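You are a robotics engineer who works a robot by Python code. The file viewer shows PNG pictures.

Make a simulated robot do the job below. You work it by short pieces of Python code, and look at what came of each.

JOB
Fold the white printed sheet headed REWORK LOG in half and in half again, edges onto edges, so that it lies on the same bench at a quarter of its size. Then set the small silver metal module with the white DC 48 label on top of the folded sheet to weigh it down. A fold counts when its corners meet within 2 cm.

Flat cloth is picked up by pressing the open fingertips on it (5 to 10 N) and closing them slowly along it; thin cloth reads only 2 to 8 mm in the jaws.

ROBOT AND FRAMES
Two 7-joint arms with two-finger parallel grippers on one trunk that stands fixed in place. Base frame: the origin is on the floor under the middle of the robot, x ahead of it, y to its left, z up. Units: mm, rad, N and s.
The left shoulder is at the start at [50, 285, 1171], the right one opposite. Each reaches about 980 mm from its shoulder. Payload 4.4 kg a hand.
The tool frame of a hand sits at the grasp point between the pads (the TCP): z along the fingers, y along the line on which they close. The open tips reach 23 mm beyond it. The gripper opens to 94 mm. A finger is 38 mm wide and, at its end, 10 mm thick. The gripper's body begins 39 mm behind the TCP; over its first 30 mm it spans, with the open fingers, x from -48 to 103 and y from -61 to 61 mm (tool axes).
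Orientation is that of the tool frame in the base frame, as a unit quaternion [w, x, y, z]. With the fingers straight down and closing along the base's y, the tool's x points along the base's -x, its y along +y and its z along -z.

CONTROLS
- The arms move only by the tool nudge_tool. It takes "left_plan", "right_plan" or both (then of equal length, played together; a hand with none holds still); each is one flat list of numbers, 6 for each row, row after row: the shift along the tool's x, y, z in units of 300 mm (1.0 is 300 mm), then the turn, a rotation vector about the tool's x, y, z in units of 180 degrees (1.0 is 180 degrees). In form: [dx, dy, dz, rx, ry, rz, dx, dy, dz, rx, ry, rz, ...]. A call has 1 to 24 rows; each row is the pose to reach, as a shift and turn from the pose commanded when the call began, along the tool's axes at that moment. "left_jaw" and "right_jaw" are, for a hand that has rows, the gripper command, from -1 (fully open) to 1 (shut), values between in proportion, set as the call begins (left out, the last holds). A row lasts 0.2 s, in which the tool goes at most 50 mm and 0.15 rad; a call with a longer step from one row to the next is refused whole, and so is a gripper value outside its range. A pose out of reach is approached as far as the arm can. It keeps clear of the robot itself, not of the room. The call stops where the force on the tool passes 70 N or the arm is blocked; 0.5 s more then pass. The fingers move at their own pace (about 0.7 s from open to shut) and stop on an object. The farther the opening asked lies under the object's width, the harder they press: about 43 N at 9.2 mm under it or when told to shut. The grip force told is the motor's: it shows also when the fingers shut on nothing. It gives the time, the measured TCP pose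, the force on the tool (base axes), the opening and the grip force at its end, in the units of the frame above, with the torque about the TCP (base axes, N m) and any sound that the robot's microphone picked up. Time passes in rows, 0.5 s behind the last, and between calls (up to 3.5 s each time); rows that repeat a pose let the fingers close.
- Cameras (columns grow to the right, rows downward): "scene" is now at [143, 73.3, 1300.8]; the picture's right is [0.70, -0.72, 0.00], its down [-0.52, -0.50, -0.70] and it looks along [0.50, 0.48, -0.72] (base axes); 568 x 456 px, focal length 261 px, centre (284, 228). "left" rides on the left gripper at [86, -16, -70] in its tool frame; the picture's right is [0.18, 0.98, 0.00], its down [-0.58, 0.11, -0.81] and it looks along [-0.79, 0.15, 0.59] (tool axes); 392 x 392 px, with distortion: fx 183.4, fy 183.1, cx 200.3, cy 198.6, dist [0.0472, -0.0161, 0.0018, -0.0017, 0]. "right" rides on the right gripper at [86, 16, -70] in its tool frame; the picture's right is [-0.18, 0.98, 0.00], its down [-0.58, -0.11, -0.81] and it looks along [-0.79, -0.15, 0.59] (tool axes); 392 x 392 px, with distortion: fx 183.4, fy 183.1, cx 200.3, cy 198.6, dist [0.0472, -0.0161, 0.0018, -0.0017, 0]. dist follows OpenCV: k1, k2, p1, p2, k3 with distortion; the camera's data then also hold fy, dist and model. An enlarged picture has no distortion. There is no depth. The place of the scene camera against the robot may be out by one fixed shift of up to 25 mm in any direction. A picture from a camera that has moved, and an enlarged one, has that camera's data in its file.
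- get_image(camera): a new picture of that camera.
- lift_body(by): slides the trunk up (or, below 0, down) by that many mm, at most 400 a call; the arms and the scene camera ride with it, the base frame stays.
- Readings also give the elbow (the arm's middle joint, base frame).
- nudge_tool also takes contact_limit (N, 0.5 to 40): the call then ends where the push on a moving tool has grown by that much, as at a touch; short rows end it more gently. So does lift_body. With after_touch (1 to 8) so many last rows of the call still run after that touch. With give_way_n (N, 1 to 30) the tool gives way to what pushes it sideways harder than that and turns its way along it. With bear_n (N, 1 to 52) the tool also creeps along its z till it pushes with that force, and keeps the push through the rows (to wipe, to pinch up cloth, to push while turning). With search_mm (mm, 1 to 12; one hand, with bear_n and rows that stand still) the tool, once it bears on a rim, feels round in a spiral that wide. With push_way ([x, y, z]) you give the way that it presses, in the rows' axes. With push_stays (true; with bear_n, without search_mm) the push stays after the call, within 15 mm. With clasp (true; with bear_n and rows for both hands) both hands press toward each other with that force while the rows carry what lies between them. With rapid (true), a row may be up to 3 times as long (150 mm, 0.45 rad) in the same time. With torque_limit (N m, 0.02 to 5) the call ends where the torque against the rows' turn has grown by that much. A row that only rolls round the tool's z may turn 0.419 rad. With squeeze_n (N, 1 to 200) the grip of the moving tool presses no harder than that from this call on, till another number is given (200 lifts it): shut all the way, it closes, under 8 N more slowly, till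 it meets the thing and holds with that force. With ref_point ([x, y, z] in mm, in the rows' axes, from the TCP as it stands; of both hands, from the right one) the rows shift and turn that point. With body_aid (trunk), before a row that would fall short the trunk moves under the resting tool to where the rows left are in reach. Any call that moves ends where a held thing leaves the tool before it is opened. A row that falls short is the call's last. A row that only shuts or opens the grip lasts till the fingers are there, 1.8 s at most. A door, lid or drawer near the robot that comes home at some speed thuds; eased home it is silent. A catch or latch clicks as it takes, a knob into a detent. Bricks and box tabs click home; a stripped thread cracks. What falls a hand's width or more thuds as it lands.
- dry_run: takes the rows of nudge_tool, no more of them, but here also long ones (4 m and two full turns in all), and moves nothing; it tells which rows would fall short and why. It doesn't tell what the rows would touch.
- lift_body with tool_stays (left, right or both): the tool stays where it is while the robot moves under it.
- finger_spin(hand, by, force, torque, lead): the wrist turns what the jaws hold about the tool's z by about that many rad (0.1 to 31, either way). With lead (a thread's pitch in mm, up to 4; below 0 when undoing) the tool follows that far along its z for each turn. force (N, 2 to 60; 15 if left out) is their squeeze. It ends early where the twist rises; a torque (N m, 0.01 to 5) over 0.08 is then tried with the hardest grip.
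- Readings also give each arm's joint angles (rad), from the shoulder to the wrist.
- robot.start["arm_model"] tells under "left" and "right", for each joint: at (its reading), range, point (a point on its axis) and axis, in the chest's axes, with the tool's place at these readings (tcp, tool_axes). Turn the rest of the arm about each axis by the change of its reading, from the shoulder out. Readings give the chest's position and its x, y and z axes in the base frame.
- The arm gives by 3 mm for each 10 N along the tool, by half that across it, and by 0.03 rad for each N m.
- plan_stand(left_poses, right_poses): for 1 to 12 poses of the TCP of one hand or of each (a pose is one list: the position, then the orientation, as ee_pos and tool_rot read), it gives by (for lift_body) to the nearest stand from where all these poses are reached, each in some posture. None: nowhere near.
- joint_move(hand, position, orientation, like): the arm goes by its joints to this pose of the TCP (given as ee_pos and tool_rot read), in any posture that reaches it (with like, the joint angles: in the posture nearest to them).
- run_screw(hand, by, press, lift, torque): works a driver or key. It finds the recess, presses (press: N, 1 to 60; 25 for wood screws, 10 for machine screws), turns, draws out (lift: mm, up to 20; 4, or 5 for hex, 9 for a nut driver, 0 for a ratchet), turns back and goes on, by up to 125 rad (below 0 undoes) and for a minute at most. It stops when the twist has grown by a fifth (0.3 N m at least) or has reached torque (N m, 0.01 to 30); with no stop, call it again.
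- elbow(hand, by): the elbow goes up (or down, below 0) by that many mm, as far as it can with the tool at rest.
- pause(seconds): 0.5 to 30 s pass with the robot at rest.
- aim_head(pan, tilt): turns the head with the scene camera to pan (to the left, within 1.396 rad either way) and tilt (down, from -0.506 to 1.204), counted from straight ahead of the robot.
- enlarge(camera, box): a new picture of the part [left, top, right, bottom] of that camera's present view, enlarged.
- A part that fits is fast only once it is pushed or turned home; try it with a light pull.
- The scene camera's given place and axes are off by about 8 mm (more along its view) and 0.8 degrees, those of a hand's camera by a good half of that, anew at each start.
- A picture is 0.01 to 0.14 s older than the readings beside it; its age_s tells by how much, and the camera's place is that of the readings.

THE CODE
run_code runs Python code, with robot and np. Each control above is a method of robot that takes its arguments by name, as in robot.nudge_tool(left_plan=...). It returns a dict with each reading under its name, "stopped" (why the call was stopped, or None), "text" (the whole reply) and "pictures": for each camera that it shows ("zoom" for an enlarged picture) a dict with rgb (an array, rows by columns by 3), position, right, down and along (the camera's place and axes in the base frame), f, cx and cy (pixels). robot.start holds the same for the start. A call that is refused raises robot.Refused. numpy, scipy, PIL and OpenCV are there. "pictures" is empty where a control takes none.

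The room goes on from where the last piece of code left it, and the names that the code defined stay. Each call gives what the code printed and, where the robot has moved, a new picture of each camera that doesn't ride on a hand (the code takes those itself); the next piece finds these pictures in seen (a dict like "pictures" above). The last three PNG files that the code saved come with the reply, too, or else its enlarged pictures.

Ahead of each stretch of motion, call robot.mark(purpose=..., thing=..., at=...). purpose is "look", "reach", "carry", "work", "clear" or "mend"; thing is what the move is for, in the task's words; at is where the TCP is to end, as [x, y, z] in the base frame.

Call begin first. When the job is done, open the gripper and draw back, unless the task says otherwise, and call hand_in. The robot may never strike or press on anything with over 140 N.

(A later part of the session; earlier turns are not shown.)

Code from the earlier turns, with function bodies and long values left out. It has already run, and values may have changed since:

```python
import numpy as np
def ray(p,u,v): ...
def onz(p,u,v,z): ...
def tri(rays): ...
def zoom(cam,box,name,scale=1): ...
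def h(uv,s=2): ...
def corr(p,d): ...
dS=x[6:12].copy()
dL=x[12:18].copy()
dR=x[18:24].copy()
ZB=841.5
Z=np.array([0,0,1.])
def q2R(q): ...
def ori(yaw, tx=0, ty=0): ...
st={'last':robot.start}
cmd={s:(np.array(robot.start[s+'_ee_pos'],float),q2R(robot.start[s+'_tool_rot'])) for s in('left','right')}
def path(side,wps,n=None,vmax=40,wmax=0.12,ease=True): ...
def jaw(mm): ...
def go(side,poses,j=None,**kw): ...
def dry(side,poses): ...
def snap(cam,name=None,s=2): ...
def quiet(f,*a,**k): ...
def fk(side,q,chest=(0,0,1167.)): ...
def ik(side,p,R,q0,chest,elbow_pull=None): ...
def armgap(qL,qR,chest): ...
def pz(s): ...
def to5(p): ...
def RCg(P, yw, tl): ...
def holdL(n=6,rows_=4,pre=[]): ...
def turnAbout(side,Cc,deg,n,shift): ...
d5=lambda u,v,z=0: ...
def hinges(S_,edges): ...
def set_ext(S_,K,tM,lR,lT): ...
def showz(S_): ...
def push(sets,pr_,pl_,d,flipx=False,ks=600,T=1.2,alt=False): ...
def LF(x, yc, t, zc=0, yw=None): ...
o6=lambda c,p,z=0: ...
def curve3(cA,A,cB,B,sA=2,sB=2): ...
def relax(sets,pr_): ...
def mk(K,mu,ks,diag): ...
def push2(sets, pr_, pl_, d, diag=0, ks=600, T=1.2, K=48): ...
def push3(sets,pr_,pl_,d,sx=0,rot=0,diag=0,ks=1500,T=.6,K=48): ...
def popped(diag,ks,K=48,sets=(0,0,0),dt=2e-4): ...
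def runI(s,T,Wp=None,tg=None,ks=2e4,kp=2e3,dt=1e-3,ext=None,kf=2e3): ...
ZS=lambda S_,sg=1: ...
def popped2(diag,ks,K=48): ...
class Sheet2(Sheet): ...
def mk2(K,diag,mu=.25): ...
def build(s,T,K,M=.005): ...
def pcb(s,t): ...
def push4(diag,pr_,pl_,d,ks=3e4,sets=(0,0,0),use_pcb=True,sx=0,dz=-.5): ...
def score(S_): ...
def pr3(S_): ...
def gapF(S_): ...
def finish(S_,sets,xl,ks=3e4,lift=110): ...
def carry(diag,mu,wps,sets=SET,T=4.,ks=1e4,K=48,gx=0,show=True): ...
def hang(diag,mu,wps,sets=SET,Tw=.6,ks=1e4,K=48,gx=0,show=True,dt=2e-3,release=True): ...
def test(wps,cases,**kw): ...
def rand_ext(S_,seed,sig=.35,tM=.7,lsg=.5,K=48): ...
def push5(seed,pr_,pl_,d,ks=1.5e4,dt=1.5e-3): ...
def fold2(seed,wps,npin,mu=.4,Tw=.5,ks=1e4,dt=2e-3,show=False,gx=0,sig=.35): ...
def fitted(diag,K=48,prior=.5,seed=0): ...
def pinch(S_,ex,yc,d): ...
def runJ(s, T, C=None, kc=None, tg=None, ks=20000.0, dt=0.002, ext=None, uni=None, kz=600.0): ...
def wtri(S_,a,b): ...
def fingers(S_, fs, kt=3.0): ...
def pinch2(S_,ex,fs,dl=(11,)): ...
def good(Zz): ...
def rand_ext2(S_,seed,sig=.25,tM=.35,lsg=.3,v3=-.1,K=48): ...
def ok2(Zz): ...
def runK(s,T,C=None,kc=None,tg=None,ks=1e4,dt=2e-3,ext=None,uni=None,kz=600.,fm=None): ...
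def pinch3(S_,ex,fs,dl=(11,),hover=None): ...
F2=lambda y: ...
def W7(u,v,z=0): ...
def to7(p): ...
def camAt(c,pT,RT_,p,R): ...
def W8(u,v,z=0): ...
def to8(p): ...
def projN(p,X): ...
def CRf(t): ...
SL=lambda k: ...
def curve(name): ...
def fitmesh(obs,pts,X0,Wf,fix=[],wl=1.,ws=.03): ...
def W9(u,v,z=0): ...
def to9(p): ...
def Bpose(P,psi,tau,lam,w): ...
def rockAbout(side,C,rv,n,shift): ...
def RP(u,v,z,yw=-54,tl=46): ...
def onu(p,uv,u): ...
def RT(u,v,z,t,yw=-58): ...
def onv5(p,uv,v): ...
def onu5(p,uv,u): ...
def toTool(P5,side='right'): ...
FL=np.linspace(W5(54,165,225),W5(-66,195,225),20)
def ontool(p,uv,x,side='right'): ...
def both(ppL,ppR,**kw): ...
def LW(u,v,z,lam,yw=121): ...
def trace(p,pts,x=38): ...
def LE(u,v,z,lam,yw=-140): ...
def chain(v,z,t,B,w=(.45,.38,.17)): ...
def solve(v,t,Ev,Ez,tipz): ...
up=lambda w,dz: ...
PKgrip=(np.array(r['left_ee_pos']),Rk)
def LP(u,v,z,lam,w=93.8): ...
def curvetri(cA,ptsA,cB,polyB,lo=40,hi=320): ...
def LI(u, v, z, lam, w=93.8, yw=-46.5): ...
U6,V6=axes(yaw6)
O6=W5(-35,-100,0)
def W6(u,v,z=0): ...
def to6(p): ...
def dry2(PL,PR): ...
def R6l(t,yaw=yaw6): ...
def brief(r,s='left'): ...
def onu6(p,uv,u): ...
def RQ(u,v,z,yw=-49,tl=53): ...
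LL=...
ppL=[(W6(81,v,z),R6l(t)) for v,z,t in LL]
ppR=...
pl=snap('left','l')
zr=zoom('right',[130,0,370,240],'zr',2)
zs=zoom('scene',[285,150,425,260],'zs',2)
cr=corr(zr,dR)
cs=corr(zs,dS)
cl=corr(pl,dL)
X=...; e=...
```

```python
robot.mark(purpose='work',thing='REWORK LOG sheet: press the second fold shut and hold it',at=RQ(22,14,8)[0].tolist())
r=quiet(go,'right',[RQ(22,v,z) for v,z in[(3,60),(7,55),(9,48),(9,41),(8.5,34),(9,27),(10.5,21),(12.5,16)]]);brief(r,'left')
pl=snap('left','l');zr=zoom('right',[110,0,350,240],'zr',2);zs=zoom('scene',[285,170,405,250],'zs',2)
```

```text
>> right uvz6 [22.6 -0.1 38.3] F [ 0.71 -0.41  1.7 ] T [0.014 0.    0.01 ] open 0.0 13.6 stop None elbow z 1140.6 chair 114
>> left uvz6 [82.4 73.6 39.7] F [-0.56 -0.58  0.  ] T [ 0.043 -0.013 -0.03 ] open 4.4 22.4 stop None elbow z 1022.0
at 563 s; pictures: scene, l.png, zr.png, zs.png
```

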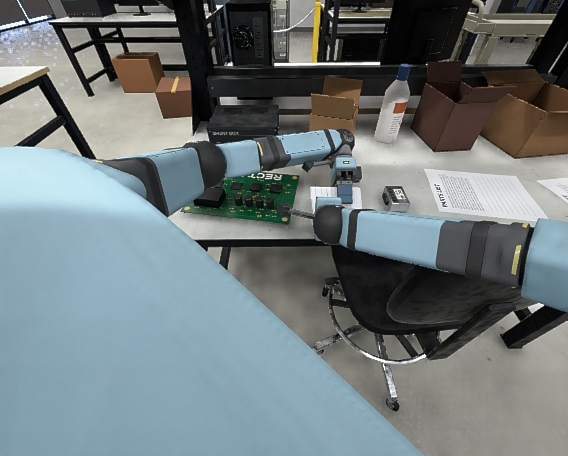

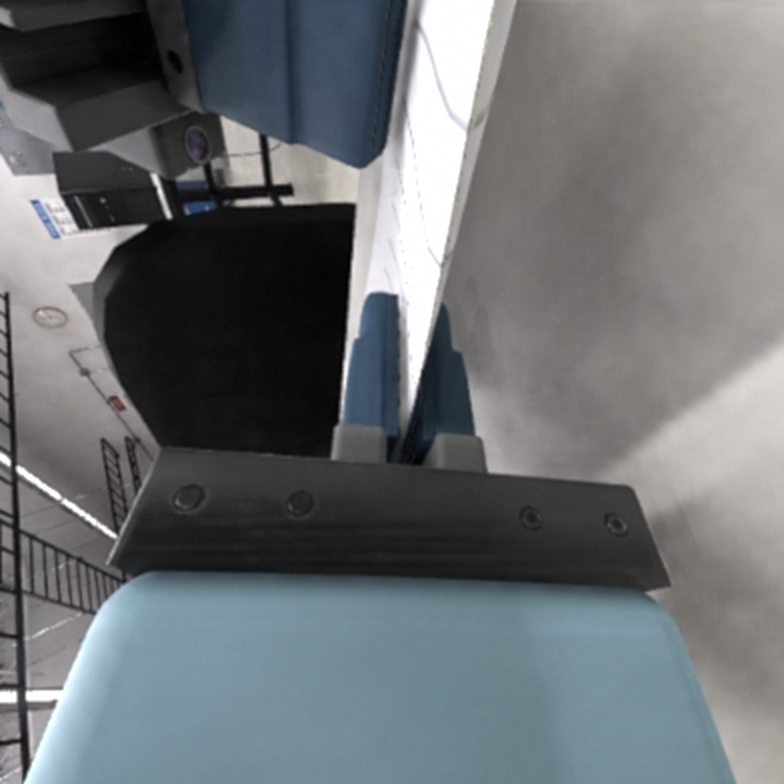

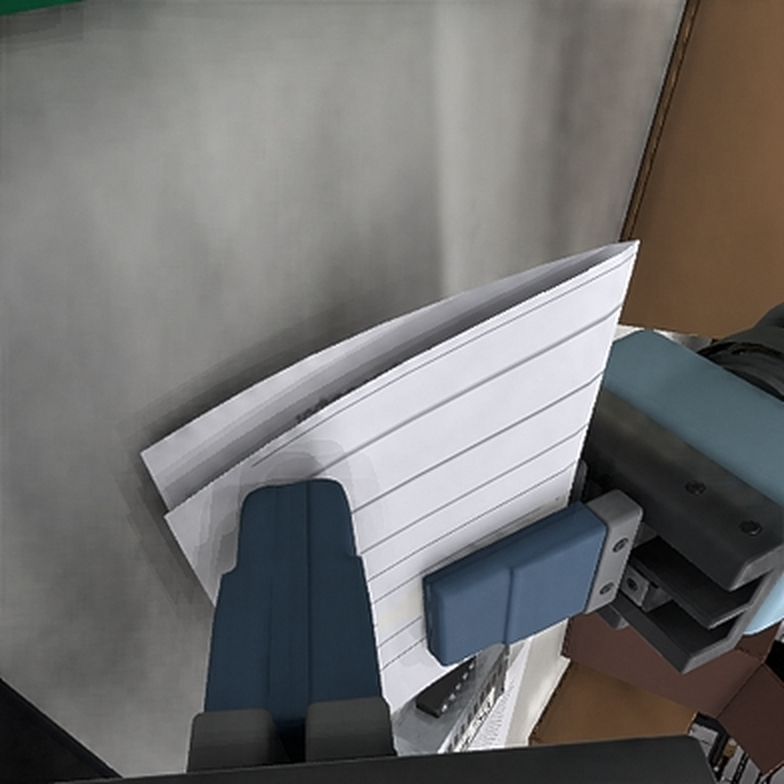

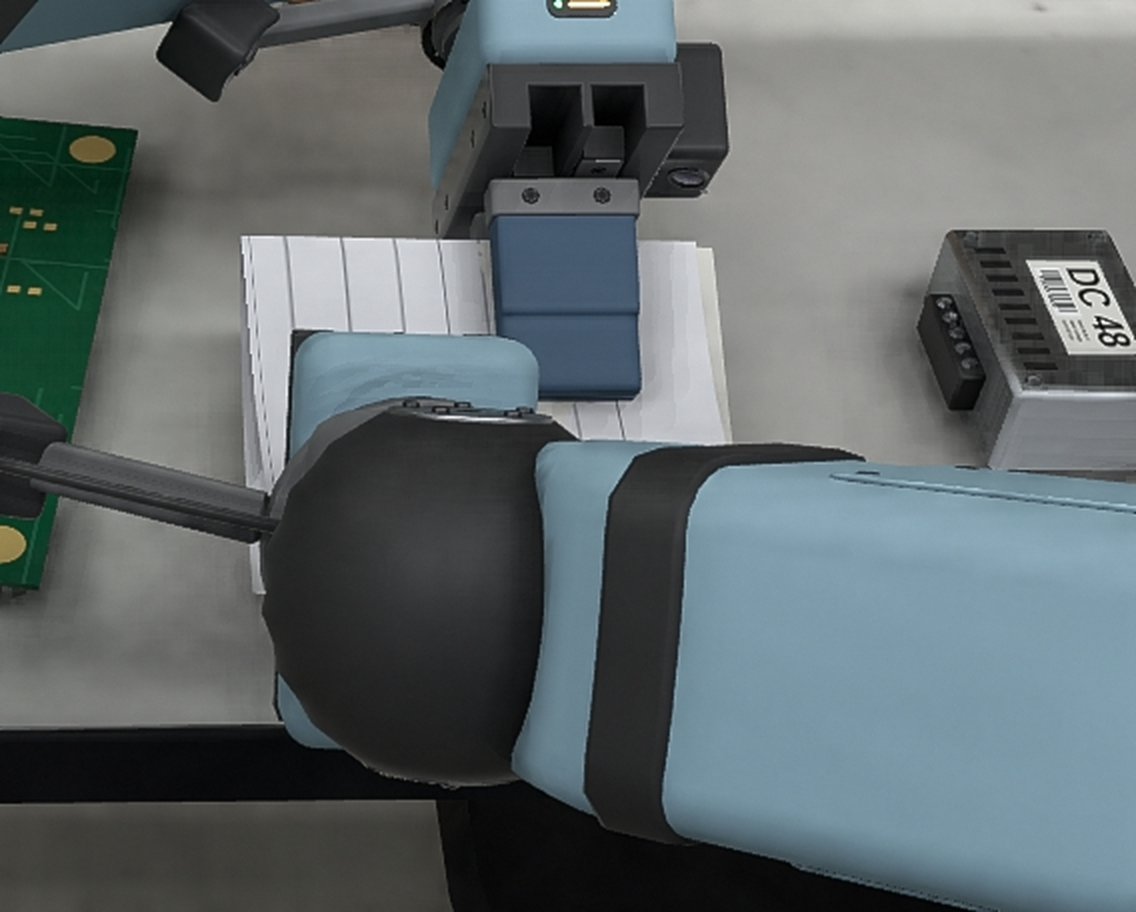

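```python
RR=RQ(0,0,0)[1];down=RR.inv().apply([0,0,-1]).tolist()
r=quiet(go,'right',[RQ(22,13.5,13),RQ(22,14.5,10)]+[RQ(22,15,8.5)]*3,bear_n=4,push_way=down,push_stays=True);brief(r,'left')
pl=snap('left','l');zr=zoom('right',[110,0,350,240],'zr',2);zs=zoom('scene',[285,170,405,250],'zs',2)
```

```text
>> right uvz6 [21.4  2.5 29.8] F [-0.07  0.08  0.77] T [0.028 0.    0.   ] open 0.0 14.4 stop None elbow z 1133.9 chair 110
>> left uvz6 [82.4 73.5 39.8] F [ 0.19 -0.22 -0.11] T [ 0.05 -0.02  0.04] open 4.3 22.5 stop None elbow z 1022.0
at 565 s; pictures: scene, l.png, zr.png, zs.png
```

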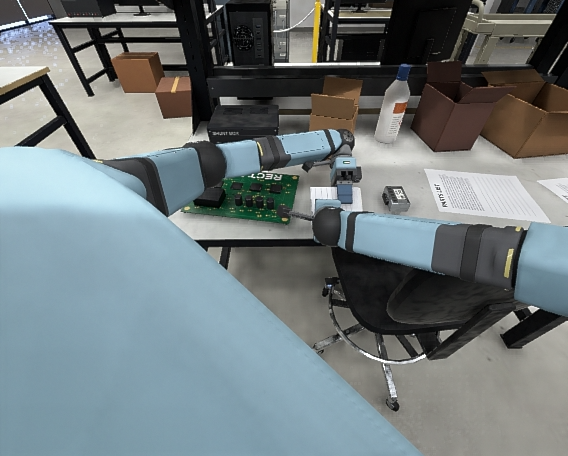

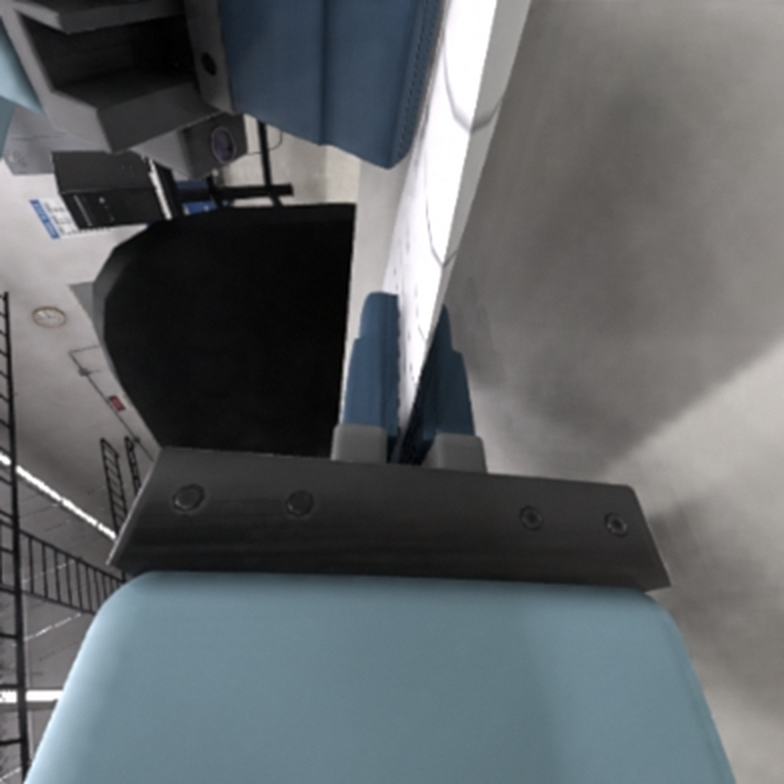

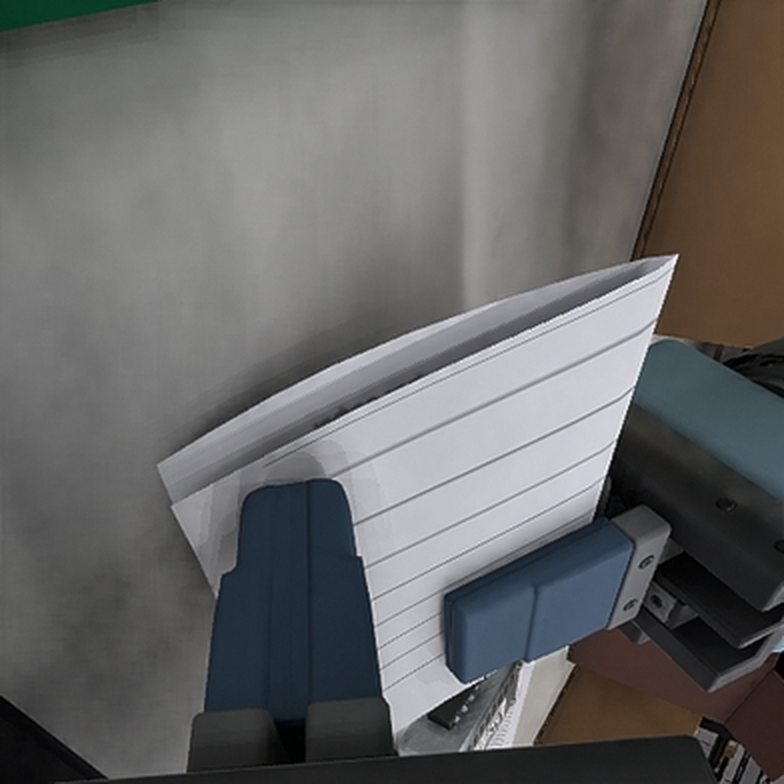

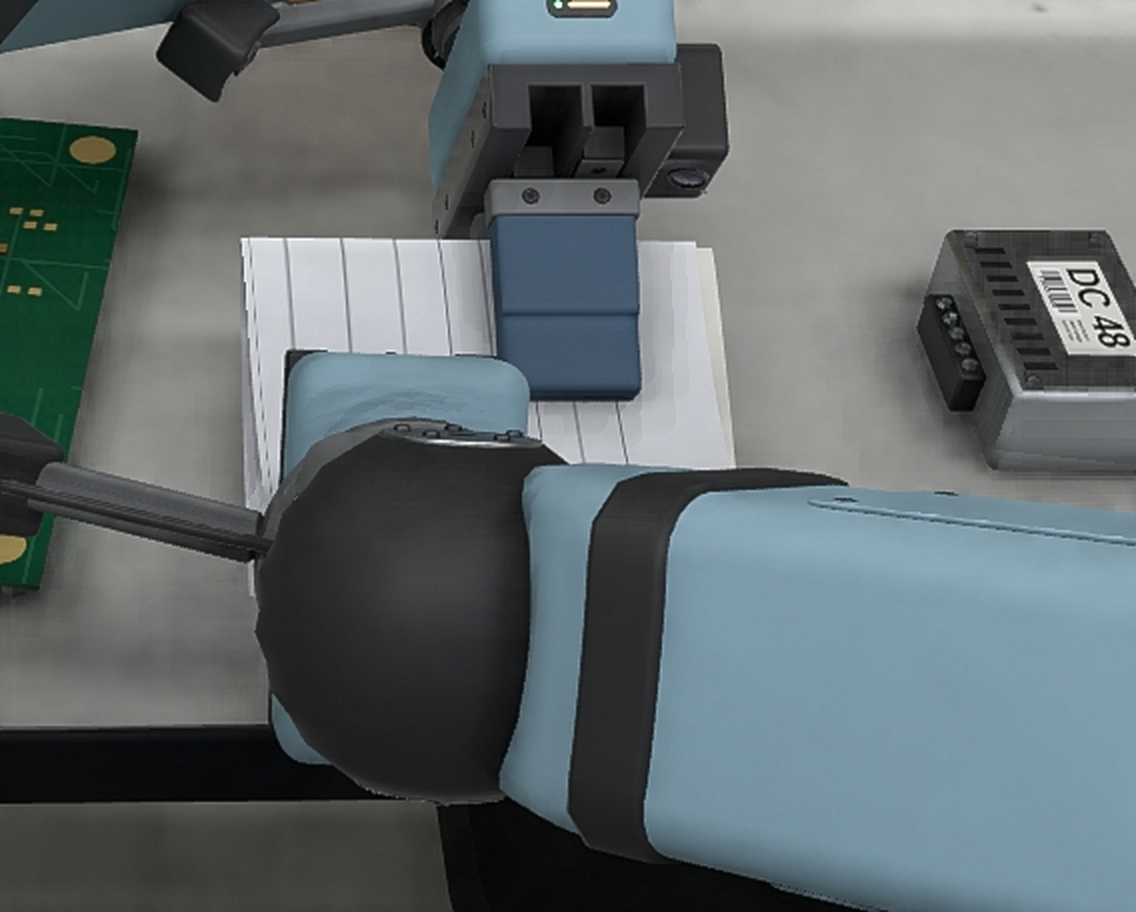

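```python
print(r['text'])
cr=corr(zr,dR)
for u in (0,3):
    print(u,'upper',[onu6(cr,uv,u)[1:].round().tolist() for uv in[(678,254),(550,310),(400,385),(280,448),(171,508)]])
    print('  lower',[onu6(cr,uv,u)[1:].round().tolist() for uv in[(550,282),(400,338),(280,396),(157,465)]])
print(to6(onz(cr,*h((157,465)),ZB+2)).round(1),to6(onz(cr,*h((171,508)),ZB+4)).round(1),to6(onz(cr,*h((216,594)),ZB+3)).round(1))
```

```text
time_s: 564.7
left_ee_pos: [624.3, 345.2, 881.3]
left_tool_rot: [-0.192, 0.338, 0.798, -0.46]
left_force: [0.3, 0.0, -1.1]
left_mean force: [-0.02, -0.29, -0.11]
left_torque: [0.02, -0.05, 0.04]
left_opening: 4.3
left_finger_force: 22.5
left_joint angles: [1.011, 0.684, -1.096, 1.045, 2.094, -1.934, -0.394]
left_elbow: [342.8, 537.6, 1022.0]
right_ee_pos: [530.9, 339.8, 871.3]
right_tool_rot: [0.184, 0.369, 0.814, 0.408]
right_force: [-0.6, 0.4, 1.8]
right_mean force: [0.01, 0.11, 0.77]
right_still pressing with: 4
right_torque: [0.02, -0.02, 0.0]
right_opening: 0.0
right_finger_force: 14.4
right_joint angles: [1.436, -0.386, -2.032, 1.201, -2.615, 0.784, -0.019]
right_elbow: [426.6, -111.0, 1133.9]
right joints allow a turn about the tool's z of: [3.491, -2.967]
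trunk travel left (down, up): [-270.0, 294.0]
chest position: [0.1, -0.7, 1192.8]
chest axes: [[1.0, 0.0, 0.0001], [0.0, 1.0, 0.0001], [-0.0001, -0.0001, 1.0]]
head pan, tilt: [0.77, 0.801]
0 upper [[93.0, 58.0], [71.0, 44.0], [42.0, 29.0], [20.0, 18.0], [1.0, 10.0]]
  lower [[79.0, 40.0], [55.0, 21.0], [33.0, 9.0], [8.0, -1.0]]
3 upper [[99.0, 57.0], [76.0, 42.0], [46.0, 27.0], [23.0, 15.0], [3.0, 6.0]]
  lower [[85.0, 38.0], [60.0, 19.0], [36.0, 6.0], [10.0, -5.0]]
[-2.2  6.5  2. ] [5.  3.9 4. ] [31.5  4.6  3. ]
at 565 s; pictures: none, as the robot has not moved
```

```python
def LT(v,z,t,w=28,u=81):
    R=R6l(t);return (W6(u,v,z)-R.apply([0,w/2,23]),R)
print(to6(LT(60.6,16.2,60)[0]))
r=st['last'];ch=np.array(r['chest position']);q=np.array(r['left_joint angles']);qq=np.array(r['right_joint angles'])
p0=cmd['left']
pp=[p0,p0,p0]+[LT(*a) for a in[(63,16,59),(69,15.5,57),(77,15,54),(86,14.5,50.5),(95,14,47),(104,13.5,43.5),(112,13.5,40),(118,15,36),(121,22,32),(121,36,26),(119,54,20),(116,66,15),(115,70,13)]]
for p,R in pp[5::2]:
    q=ik('left',p,R,q,ch);w=fk('left',q,ch)[0];print(to6(p).round(),'wrist5',to5(w[5]).round(),'flap',np.linalg.norm(FL-w[5],axis=1).min().round(),'rail',to6(p+R.apply([0,61,-39]))[2].round())
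dry('left',pp)
robot.mark(purpose='clear',thing='REWORK LOG sheet, folded twice',at=pp[-1][0].tolist())
r=quiet(go,'left',pp[:3],jaw(28));brief(r,'right')
zr=zoom('right',[110,0,350,240],'zr',2);zs=zoom('scene',[285,170,405,250],'zs',2)
```

```text
[81.         73.51858429 39.82435565]
[81. 87. 40.] wrist5 [ 27. 125. 135.] flap 101.0 rail 13.0
[ 81. 102.  40.] wrist5 [ 26. 127. 150.] flap 86.0 rail 22.0
[ 81. 116.  40.] wrist5 [ 26. 126. 164.] flap 75.0 rail 31.0
[ 81. 121.  49.] wrist5 [ 28. 113. 186.] flap 68.0 rail 50.0
[ 81. 114.  80.] wrist5 [ 31.  76. 233.] flap 93.0 rail 96.0
[ 81. 107.  96.] wrist5 [ 33.  49. 253.] flap 121.0 rail 120.0
every row is in reach
>> left uvz6 [82.4 73.5 39.9] F [-0.01 -0.14 -0.35] T [ 0.    -0.014  0.   ] open 28.2 0.1 stop None elbow z 1022.0 
>> right uvz6 [21.   2.  26.3] F [-0.33 -0.17  1.27] T [ 0.049  0.022 -0.01 ] open 0.0 14.3 stop None elbow z 1131.0 chair 107
at 566 s; pictures: scene, zr.png, zs.png
```

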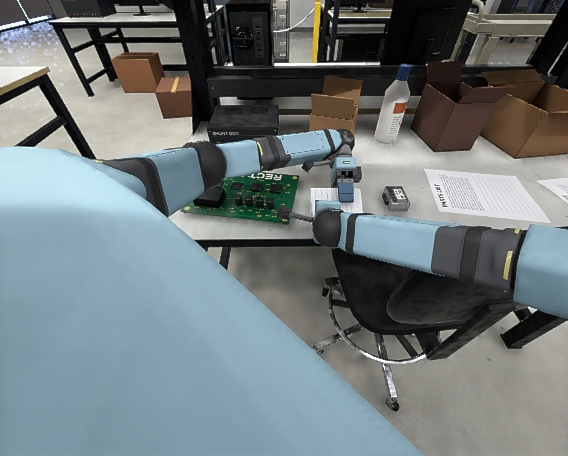

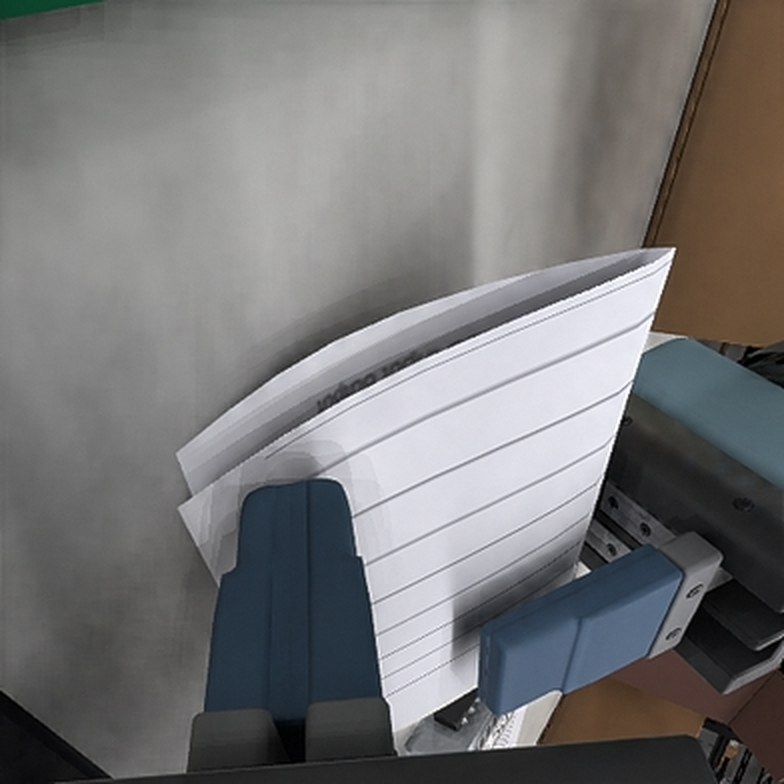

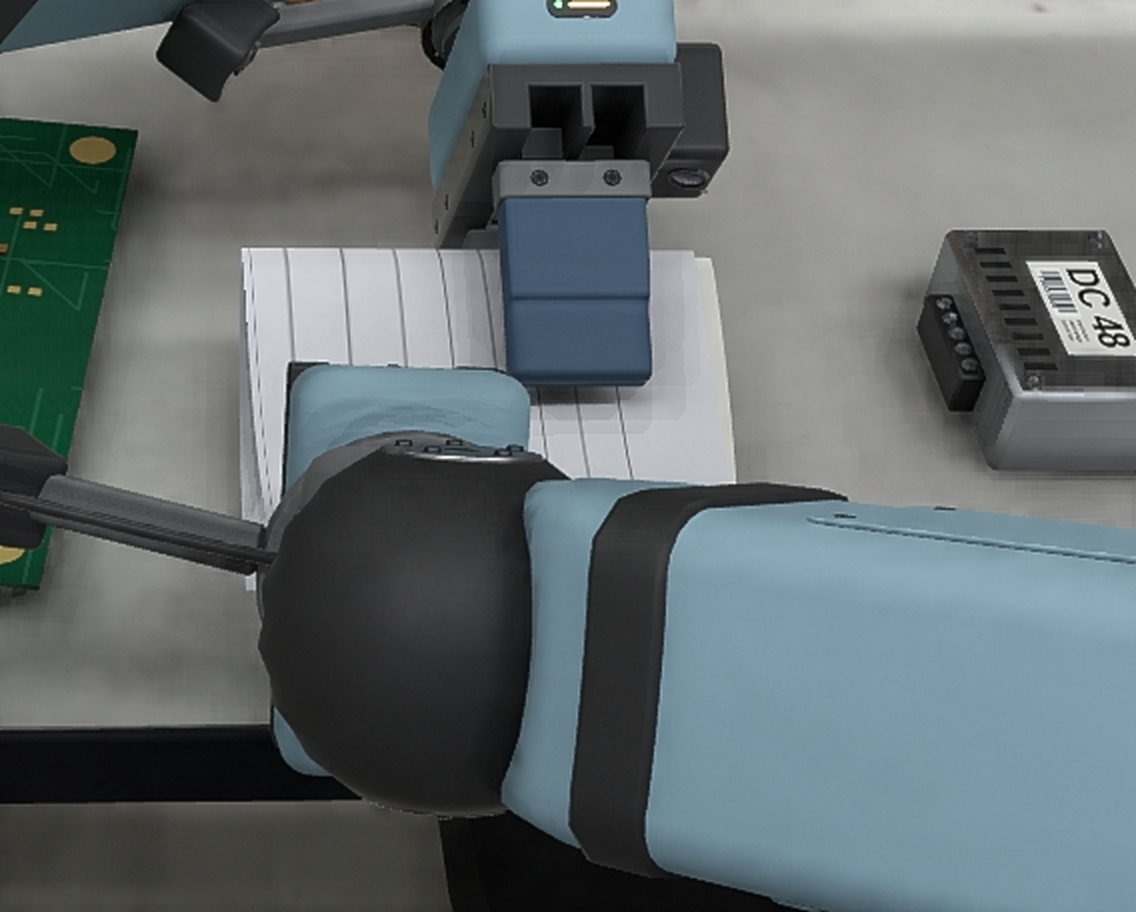

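```python
r=robot.pause(seconds=1.5);st['last']=r;brief(r,'right');brief(r,'left');print(r.get('right_still pressing with'),r['right_force'])
zr=zoom('right',[110,0,350,240],'zr',2);zr2=zoom('right',[140,110,220,190],'zr2',2)
```

```text
>> right uvz6 [22.5  1.8 25.6] F [0.18 0.35 3.95] T [ 0.035 -0.006  0.01 ] open 0.0 13.9 stop None elbow z 1130.0 chair 107
>> left uvz6 [82.4 73.3 39.9] F [-0.08  0.19 -0.61] T [ 0.05  -0.006  0.04 ] open 28.2 0.3 stop None elbow z 1022.0 
4 [0.7, 0.8, 3.8]
at 568 s; pictures: scene, zr.png, zr2.png
```

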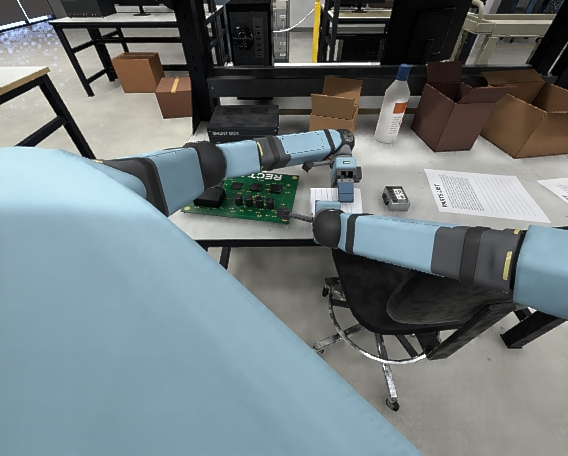

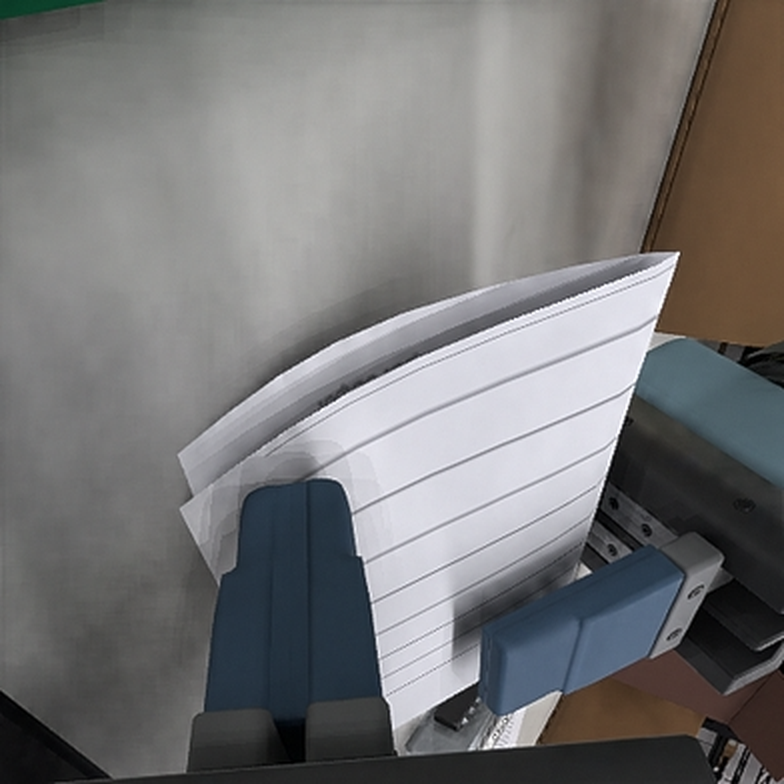

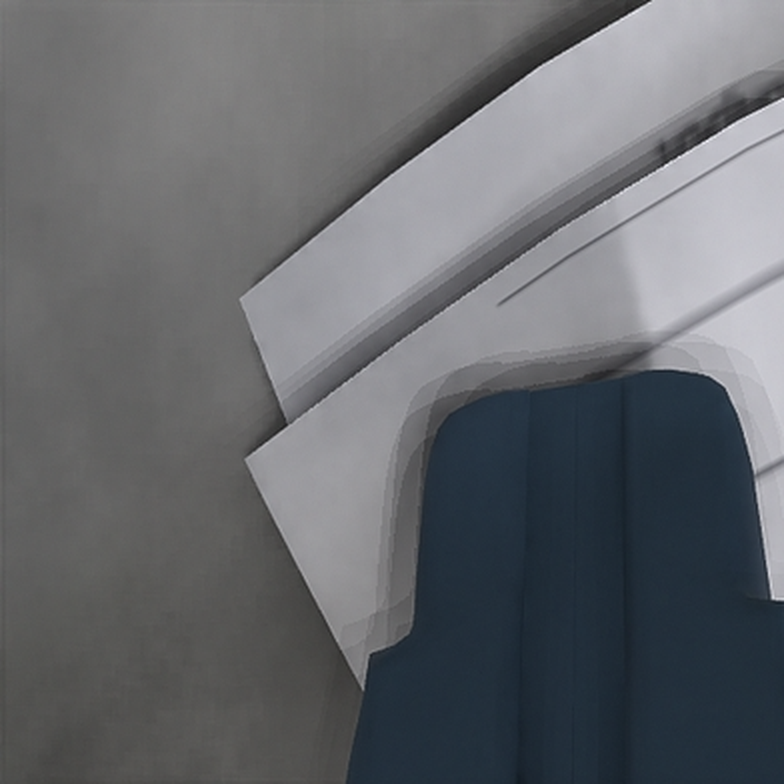

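```python
cr=corr(zr,dR)
for u in (0,3):
    print(u,'upper',[onu6(cr,uv,u)[1:].round().tolist() for uv in[(680,252),(550,305),(420,355),(330,405),(250,460),(180,508)]])
for u in (-3,0):
    print(u,'lower',[onu6(cr,uv,u)[1:].round().tolist() for uv in[(550,275),(440,301),(330,343),(250,400),(178,456)]])
c2=corr(zr2,dR);print(to6(onz(c2,*h((239,298)),ZB+1.5)).round(1),to6(onz(c2,*h((245,460)),ZB+4)).round(1),to6(onz(c2,*h((360,688)),ZB+4)).round(1))
p,R=np.array(r['right_ee_pos']),q2R(r['right_tool_rot']);print([to6(p+R.apply(c)).round(1).tolist() for c in([19,-8,23],[-19,-8,23],[19,8,23])])
pl=snap('left','l')
```

```text
0 upper [[93.0, 53.0], [72.0, 38.0], [51.0, 23.0], [33.0, 15.0], [15.0, 10.0], [1.0, 6.0]]
3 upper [[99.0, 52.0], [77.0, 36.0], [55.0, 20.0], [36.0, 12.0], [18.0, 7.0], [3.0, 2.0]]
-3 lower [[76.0, 36.0], [63.0, 20.0], [46.0, 7.0], [26.0, 2.0], [9.0, -0.0]]
0 lower [[81.0, 34.0], [68.0, 17.0], [50.0, 3.0], [29.0, -1.0], [11.0, -4.0]]
[-4.9  7.4  1.5] [1.6 1.6 4. ] [22.8  1.6  4. ]
[[4.2, 16.4, 5.5], [42.1, 14.6, 5.4], [4.6, 26.0, 18.3]]
at 568 s; pictures: l.png
```

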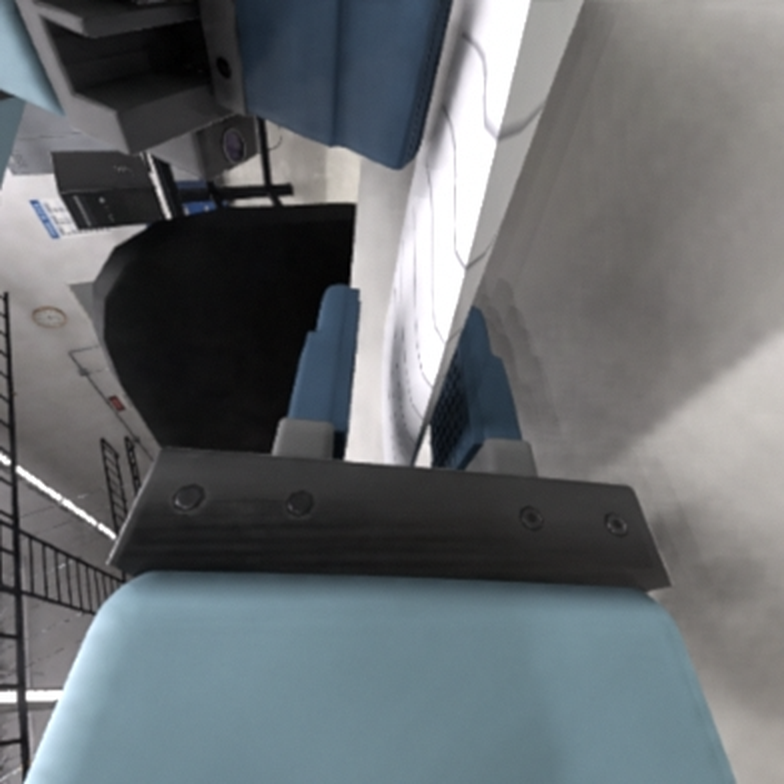

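```python
r=quiet(go,'left',pp[3:]);brief(r,'right')
pl=snap('left','l');zr=zoom('right',[110,0,350,240],'zr',2);zs=zoom('scene',[285,170,405,250],'zs',2)
```

```text
>> left uvz6 [ 82.  106.6  96.2] F [ 0.49  0.22 -0.3 ] T [-0.     0.014 -0.01 ] open 28.6 0.0 stop None elbow z 1086.3 
>> right uvz6 [22.4  2.  23.7] F [0.07 0.07 3.8 ] T [ 0.071 -0.027  0.01 ] open 0.0 14.0 stop None elbow z 1125.9 chair 106
at 571 s; pictures: scene, l.png, zr.png, zs.png
```

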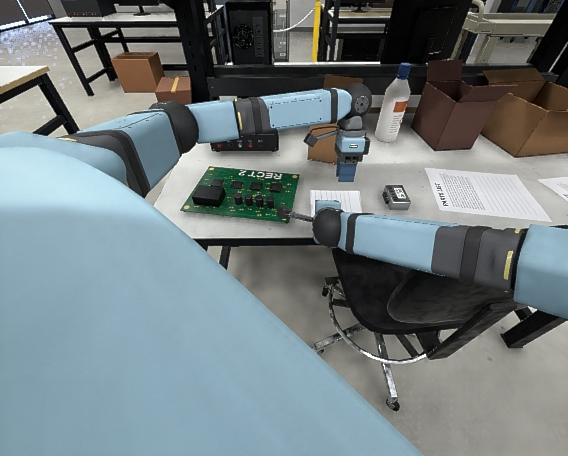

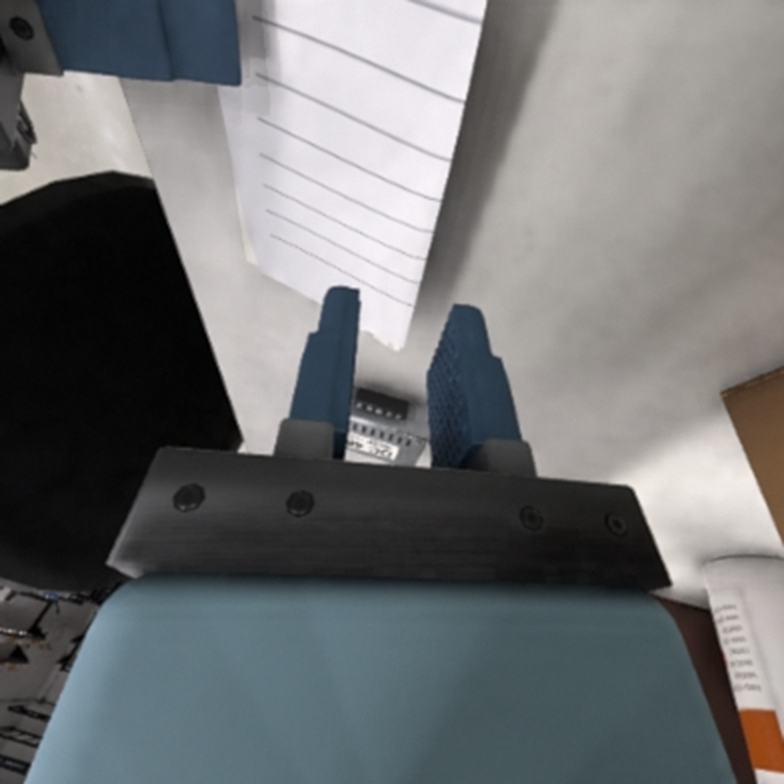

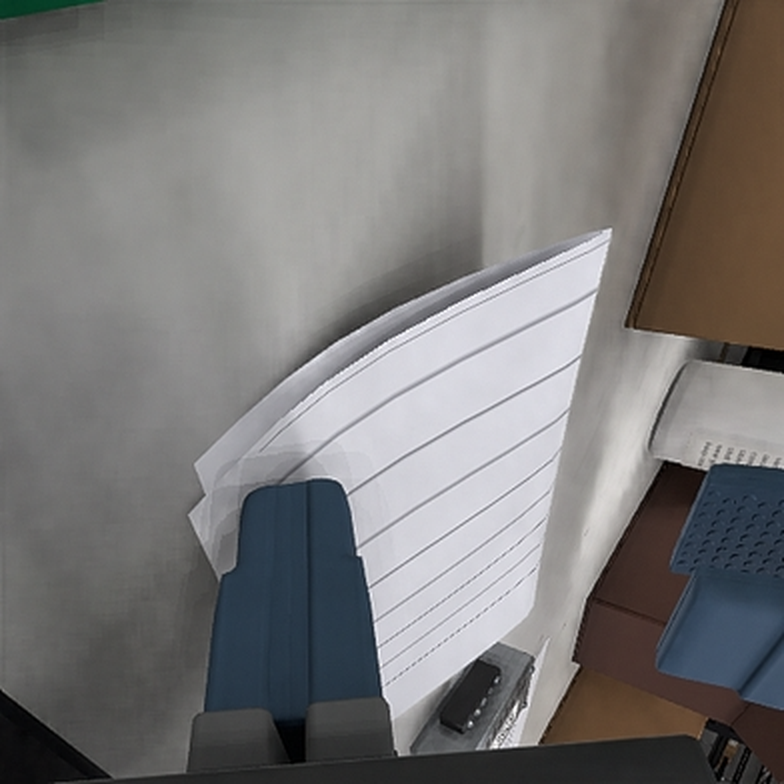

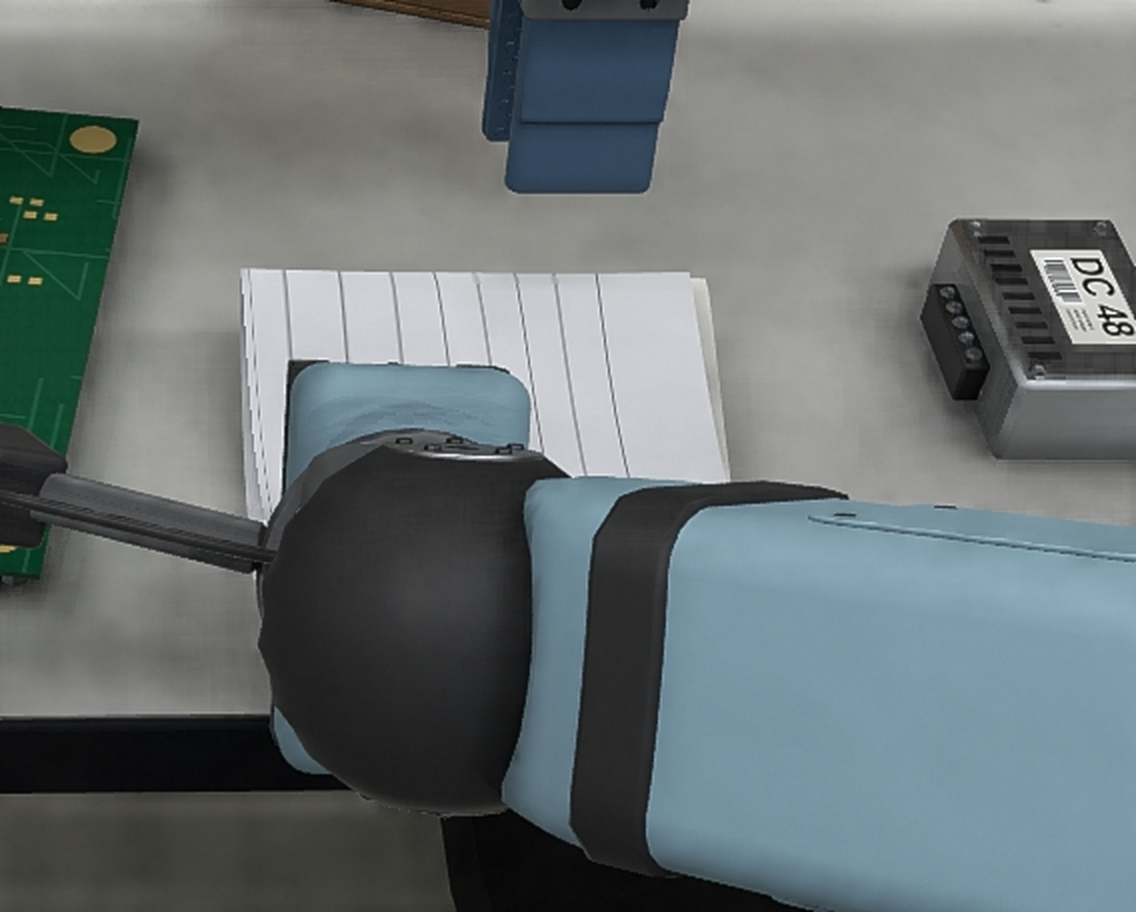

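```python
cr=corr(zr,dR);cs=corr(zs,dS);cl=corr(pl,dL)
print('upper',[onu6(cr,uv,0)[1:].round().tolist() for uv in[(611,229),(500,277),(400,333),(320,385),(250,450),(188,516)]])
print('lower',[onu6(cr,uv,-3)[1:].round().tolist() for uv in[(500,262),(400,303),(330,346),(260,403),(194,465)]])
for n,rs in[('crest crease end',[(cr,(611,229)),(cs,(241,268))]),('crest open end',[(cr,(533,612)),(cl,(400,350)),(cs,(705,278))]),('crest l9',[(cr,(537,570)),(cl,(413,305))]),('crest l4',[(cr,(570,410)),(cl,(465,101))])]:
    X,e=tri([ray(c,*h(uv)) for c,uv in rs]);print(n,to6(X).round(1),e)
print('front open corner',[to6(onz(cl,*h((247,261)),ZB+z)).round(1) for z in(2,8)],to6(onz(cl,*h((259,266)),ZB+4)).round(1),'edge',to6(onz(cl,*h((220,88)),ZB+4)).round(1))
print('PK',to6(PKgrip[0]).round(1))
r=st['last'];ch=np.array(r['chest position']);q=np.array(r['left_joint angles']);qq=np.array(r['right_joint angles'])
Rk=ori(-46);PK=to6(PKgrip[0])
pp=path('left',[(W6(160,102,100),R6l(5)),(W6(PK[0]-8,PK[1],88),Rk),(W6(PK[0],PK[1],72),Rk)],vmax=26)
g=[]
for p,R in pp:
    q=ik('left',p,R,q,ch);g.append((int(armgap(q,qq,ch)),int(np.linalg.norm(FL-fk('left',q,ch)[0][5],axis=1).min())))
print(g);dry('left',pp+[(W6(PK[0],PK[1],30.5),Rk)])
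robot.mark(purpose='reach',thing='DC 48 module',at=W6(PK[0],PK[1],30.5).tolist())
r=quiet(go,'left',pp,-1.0,squeeze_n=200);brief(r,'right')
pl=snap('left','l');zr=zoom('right',[110,0,350,240],'zr',2)
```

```text
upper [[98.0, 37.0], [77.0, 24.0], [55.0, 14.0], [36.0, 9.0], [17.0, 7.0], [-1.0, 7.0]]
lower [[77.0, 24.0], [59.0, 12.0], [43.0, 7.0], [25.0, 4.0], [7.0, 3.0]]
crest crease end [  1.8 105.2  35.8] [1.8, 1.8]
crest open end [134.4 103.   33.8] [1.4, 1.1, 1.9]
crest l9 [107.6 101.9  31.3] [2.3, 2.3]
crest l4 [34.9 99.  34.3] [6.5, 6.5]
front open corner [array([133. ,   6.7,   2. ]), array([128.1,  10.4,   8. ])] [132.2  14.6   4. ] edge [55.6  9.6  4. ]
PK [242.6  98.3  29.4]
[(250, 122), (246, 126), (241, 135), (236, 145), (230, 157), (224, 171), (216, 186), (209, 199), (202, 204), (197, 205)]
every row is in reach
>> left uvz6 [243.3  99.5  71.4] F [ 0.36 -0.21  1.3 ] T [0.028 0.029 0.02 ] open 93.6 0.0 stop None elbow z 1082.3 
>> right uvz6 [22.4  1.9 23.7] F [-0.29  0.56  4.8 ] T [ 0.05  -0.049 -0.01 ] open 0.0 13.5 stop None elbow z 1125.9 chair 106
at 573 s; pictures: scene, l.png, zr.png
```

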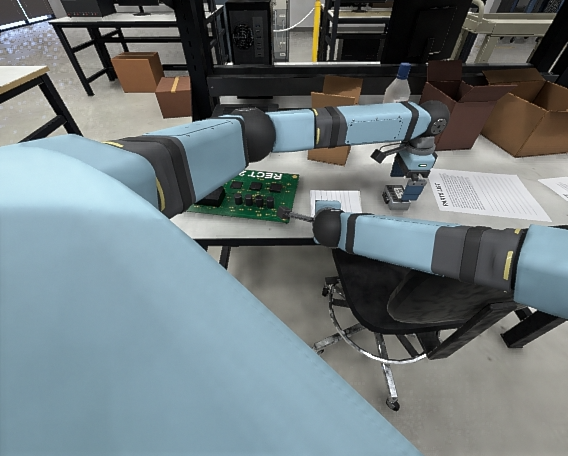

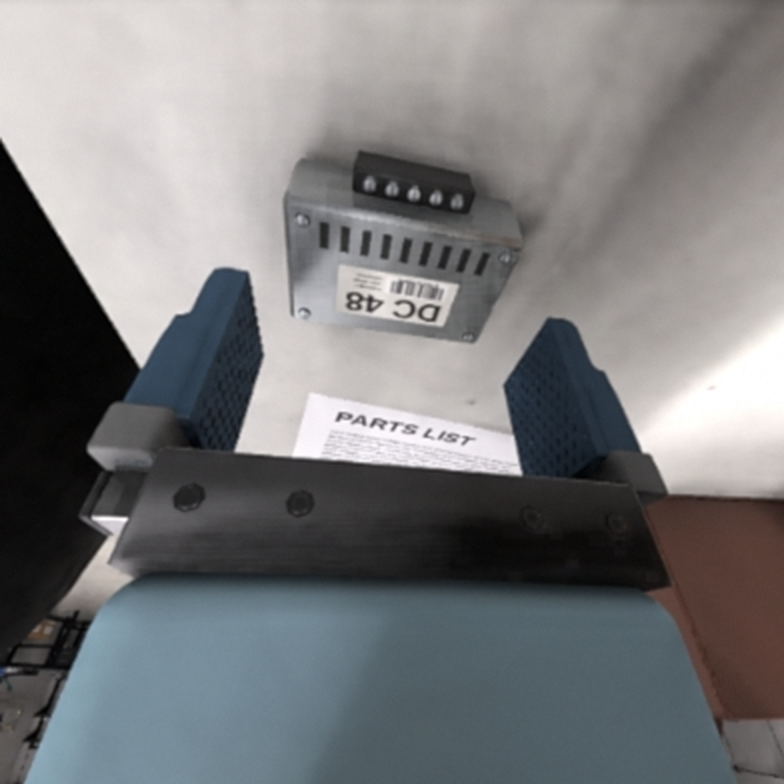

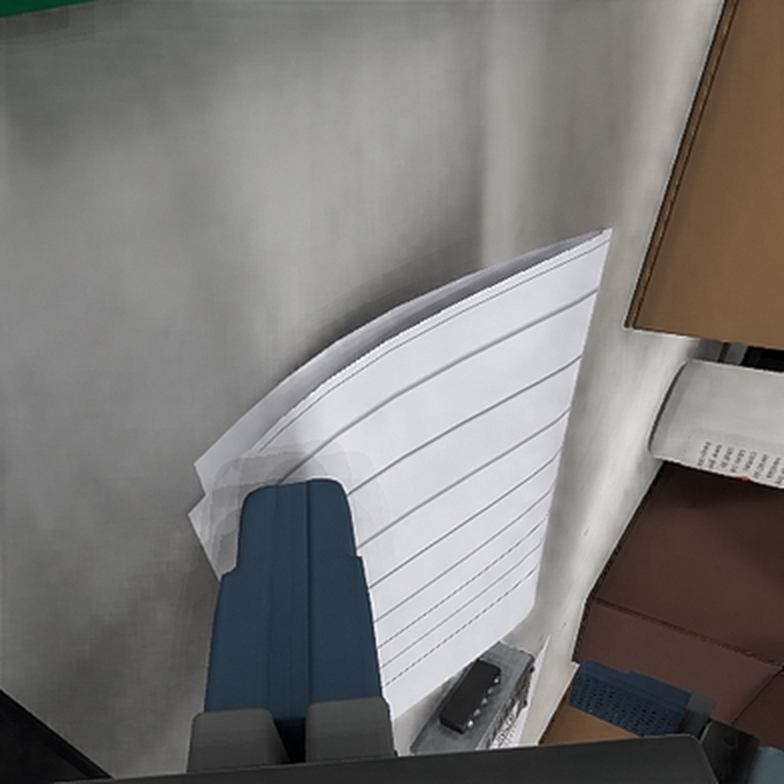

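```python
S=np.array([to6(onz(corr(pl,dL),*h(uv),ZB+29)) for uv in[(302,219),(505,258),(467,336),(303,313)]]);print(S.round(1),S.mean(0),'yaw',np.degrees(np.arctan2(-(S[1]-S[0]+S[2]-S[3])[0],(S[1]-S[0]+S[2]-S[3])[1])).round(1))
print(to6(r['left_ee_pos']),to6(cmd['left'][0]))
```

```text
[[224.1  65.5  29. ]
 [225.  132.5  29. ]
 [262.  131.8  29. ]
 [262.1  64.6  29. ]] [243.28127914  98.59380902  29.        ] yaw -0.3
[243.28638328  99.46848322  71.4       ] [242.59912934  98.32494397  72.        ]
at 573 s; pictures: none, as the robot has not moved
```

```python
Gm=W6(242.8,98.2,32.5)
r=quiet(go,'left',path('left',[(Gm,Rk)],n=5),contact_limit=None) if False else quiet(go,'left',path('left',[(Gm,Rk)],n=5))
if not r['stopped']:
    r=quiet(go,'left',[(Gm,Rk)],1.0,squeeze_n=200)
HB=to6(r['left_ee_pos'])[2];print('HB',HB)
if 77<r['left_opening']<82:
    robot.mark(purpose='carry',thing='DC 48 module, onto the folded sheet',at=W6(78,50,HB+4).tolist())
    pp=path('left',[(Gm+16*Z,Rk),(W6(215,90,76),Rk),(W6(160,66,84),Rk),(W6(122,54,82),Rk)],vmax=20)
    dry('left',pp+[(W6(78,50,HB+4),Rk)])
    r=quiet(go,'left',pp);brief(r,'right')
pl=snap('left','l');pr=snap('right','r');zs=zoom('scene',[285,150,425,260],'zs',2)
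```

```text
>> left uvz6 [244.3  99.4  33.6] F [-0.03  1.56 -0.3 ] T [-0.014 -0.    -0.01 ] open 93.6 0.1 stop None elbow z 1067.5 
>> left uvz6 [244.   97.8  33.8] F [-0.2  -0.1  -0.05] T [-0.042 -0.015 -0.01 ] open 79.4 43.1 stop None elbow z 1063.2 
HB 33.799999999999955
every row is in reach
>> left uvz6 [122.8  54.4  84.1] F [ 0.28  0.29 -0.5 ] T [-0.021 -0.022  0.03 ] open 79.4 43.2 stop None elbow z 1086.1 
>> right uvz6 [22.4  2.  23.7] F [ 0.51 -0.63  3.5 ] T [ 0.1   -0.069  0.03 ] open 0.0 14.2 stop None elbow z 1129.0 chair 106
at 578 s; pictures: scene, l.png, r.png, zs.png
```

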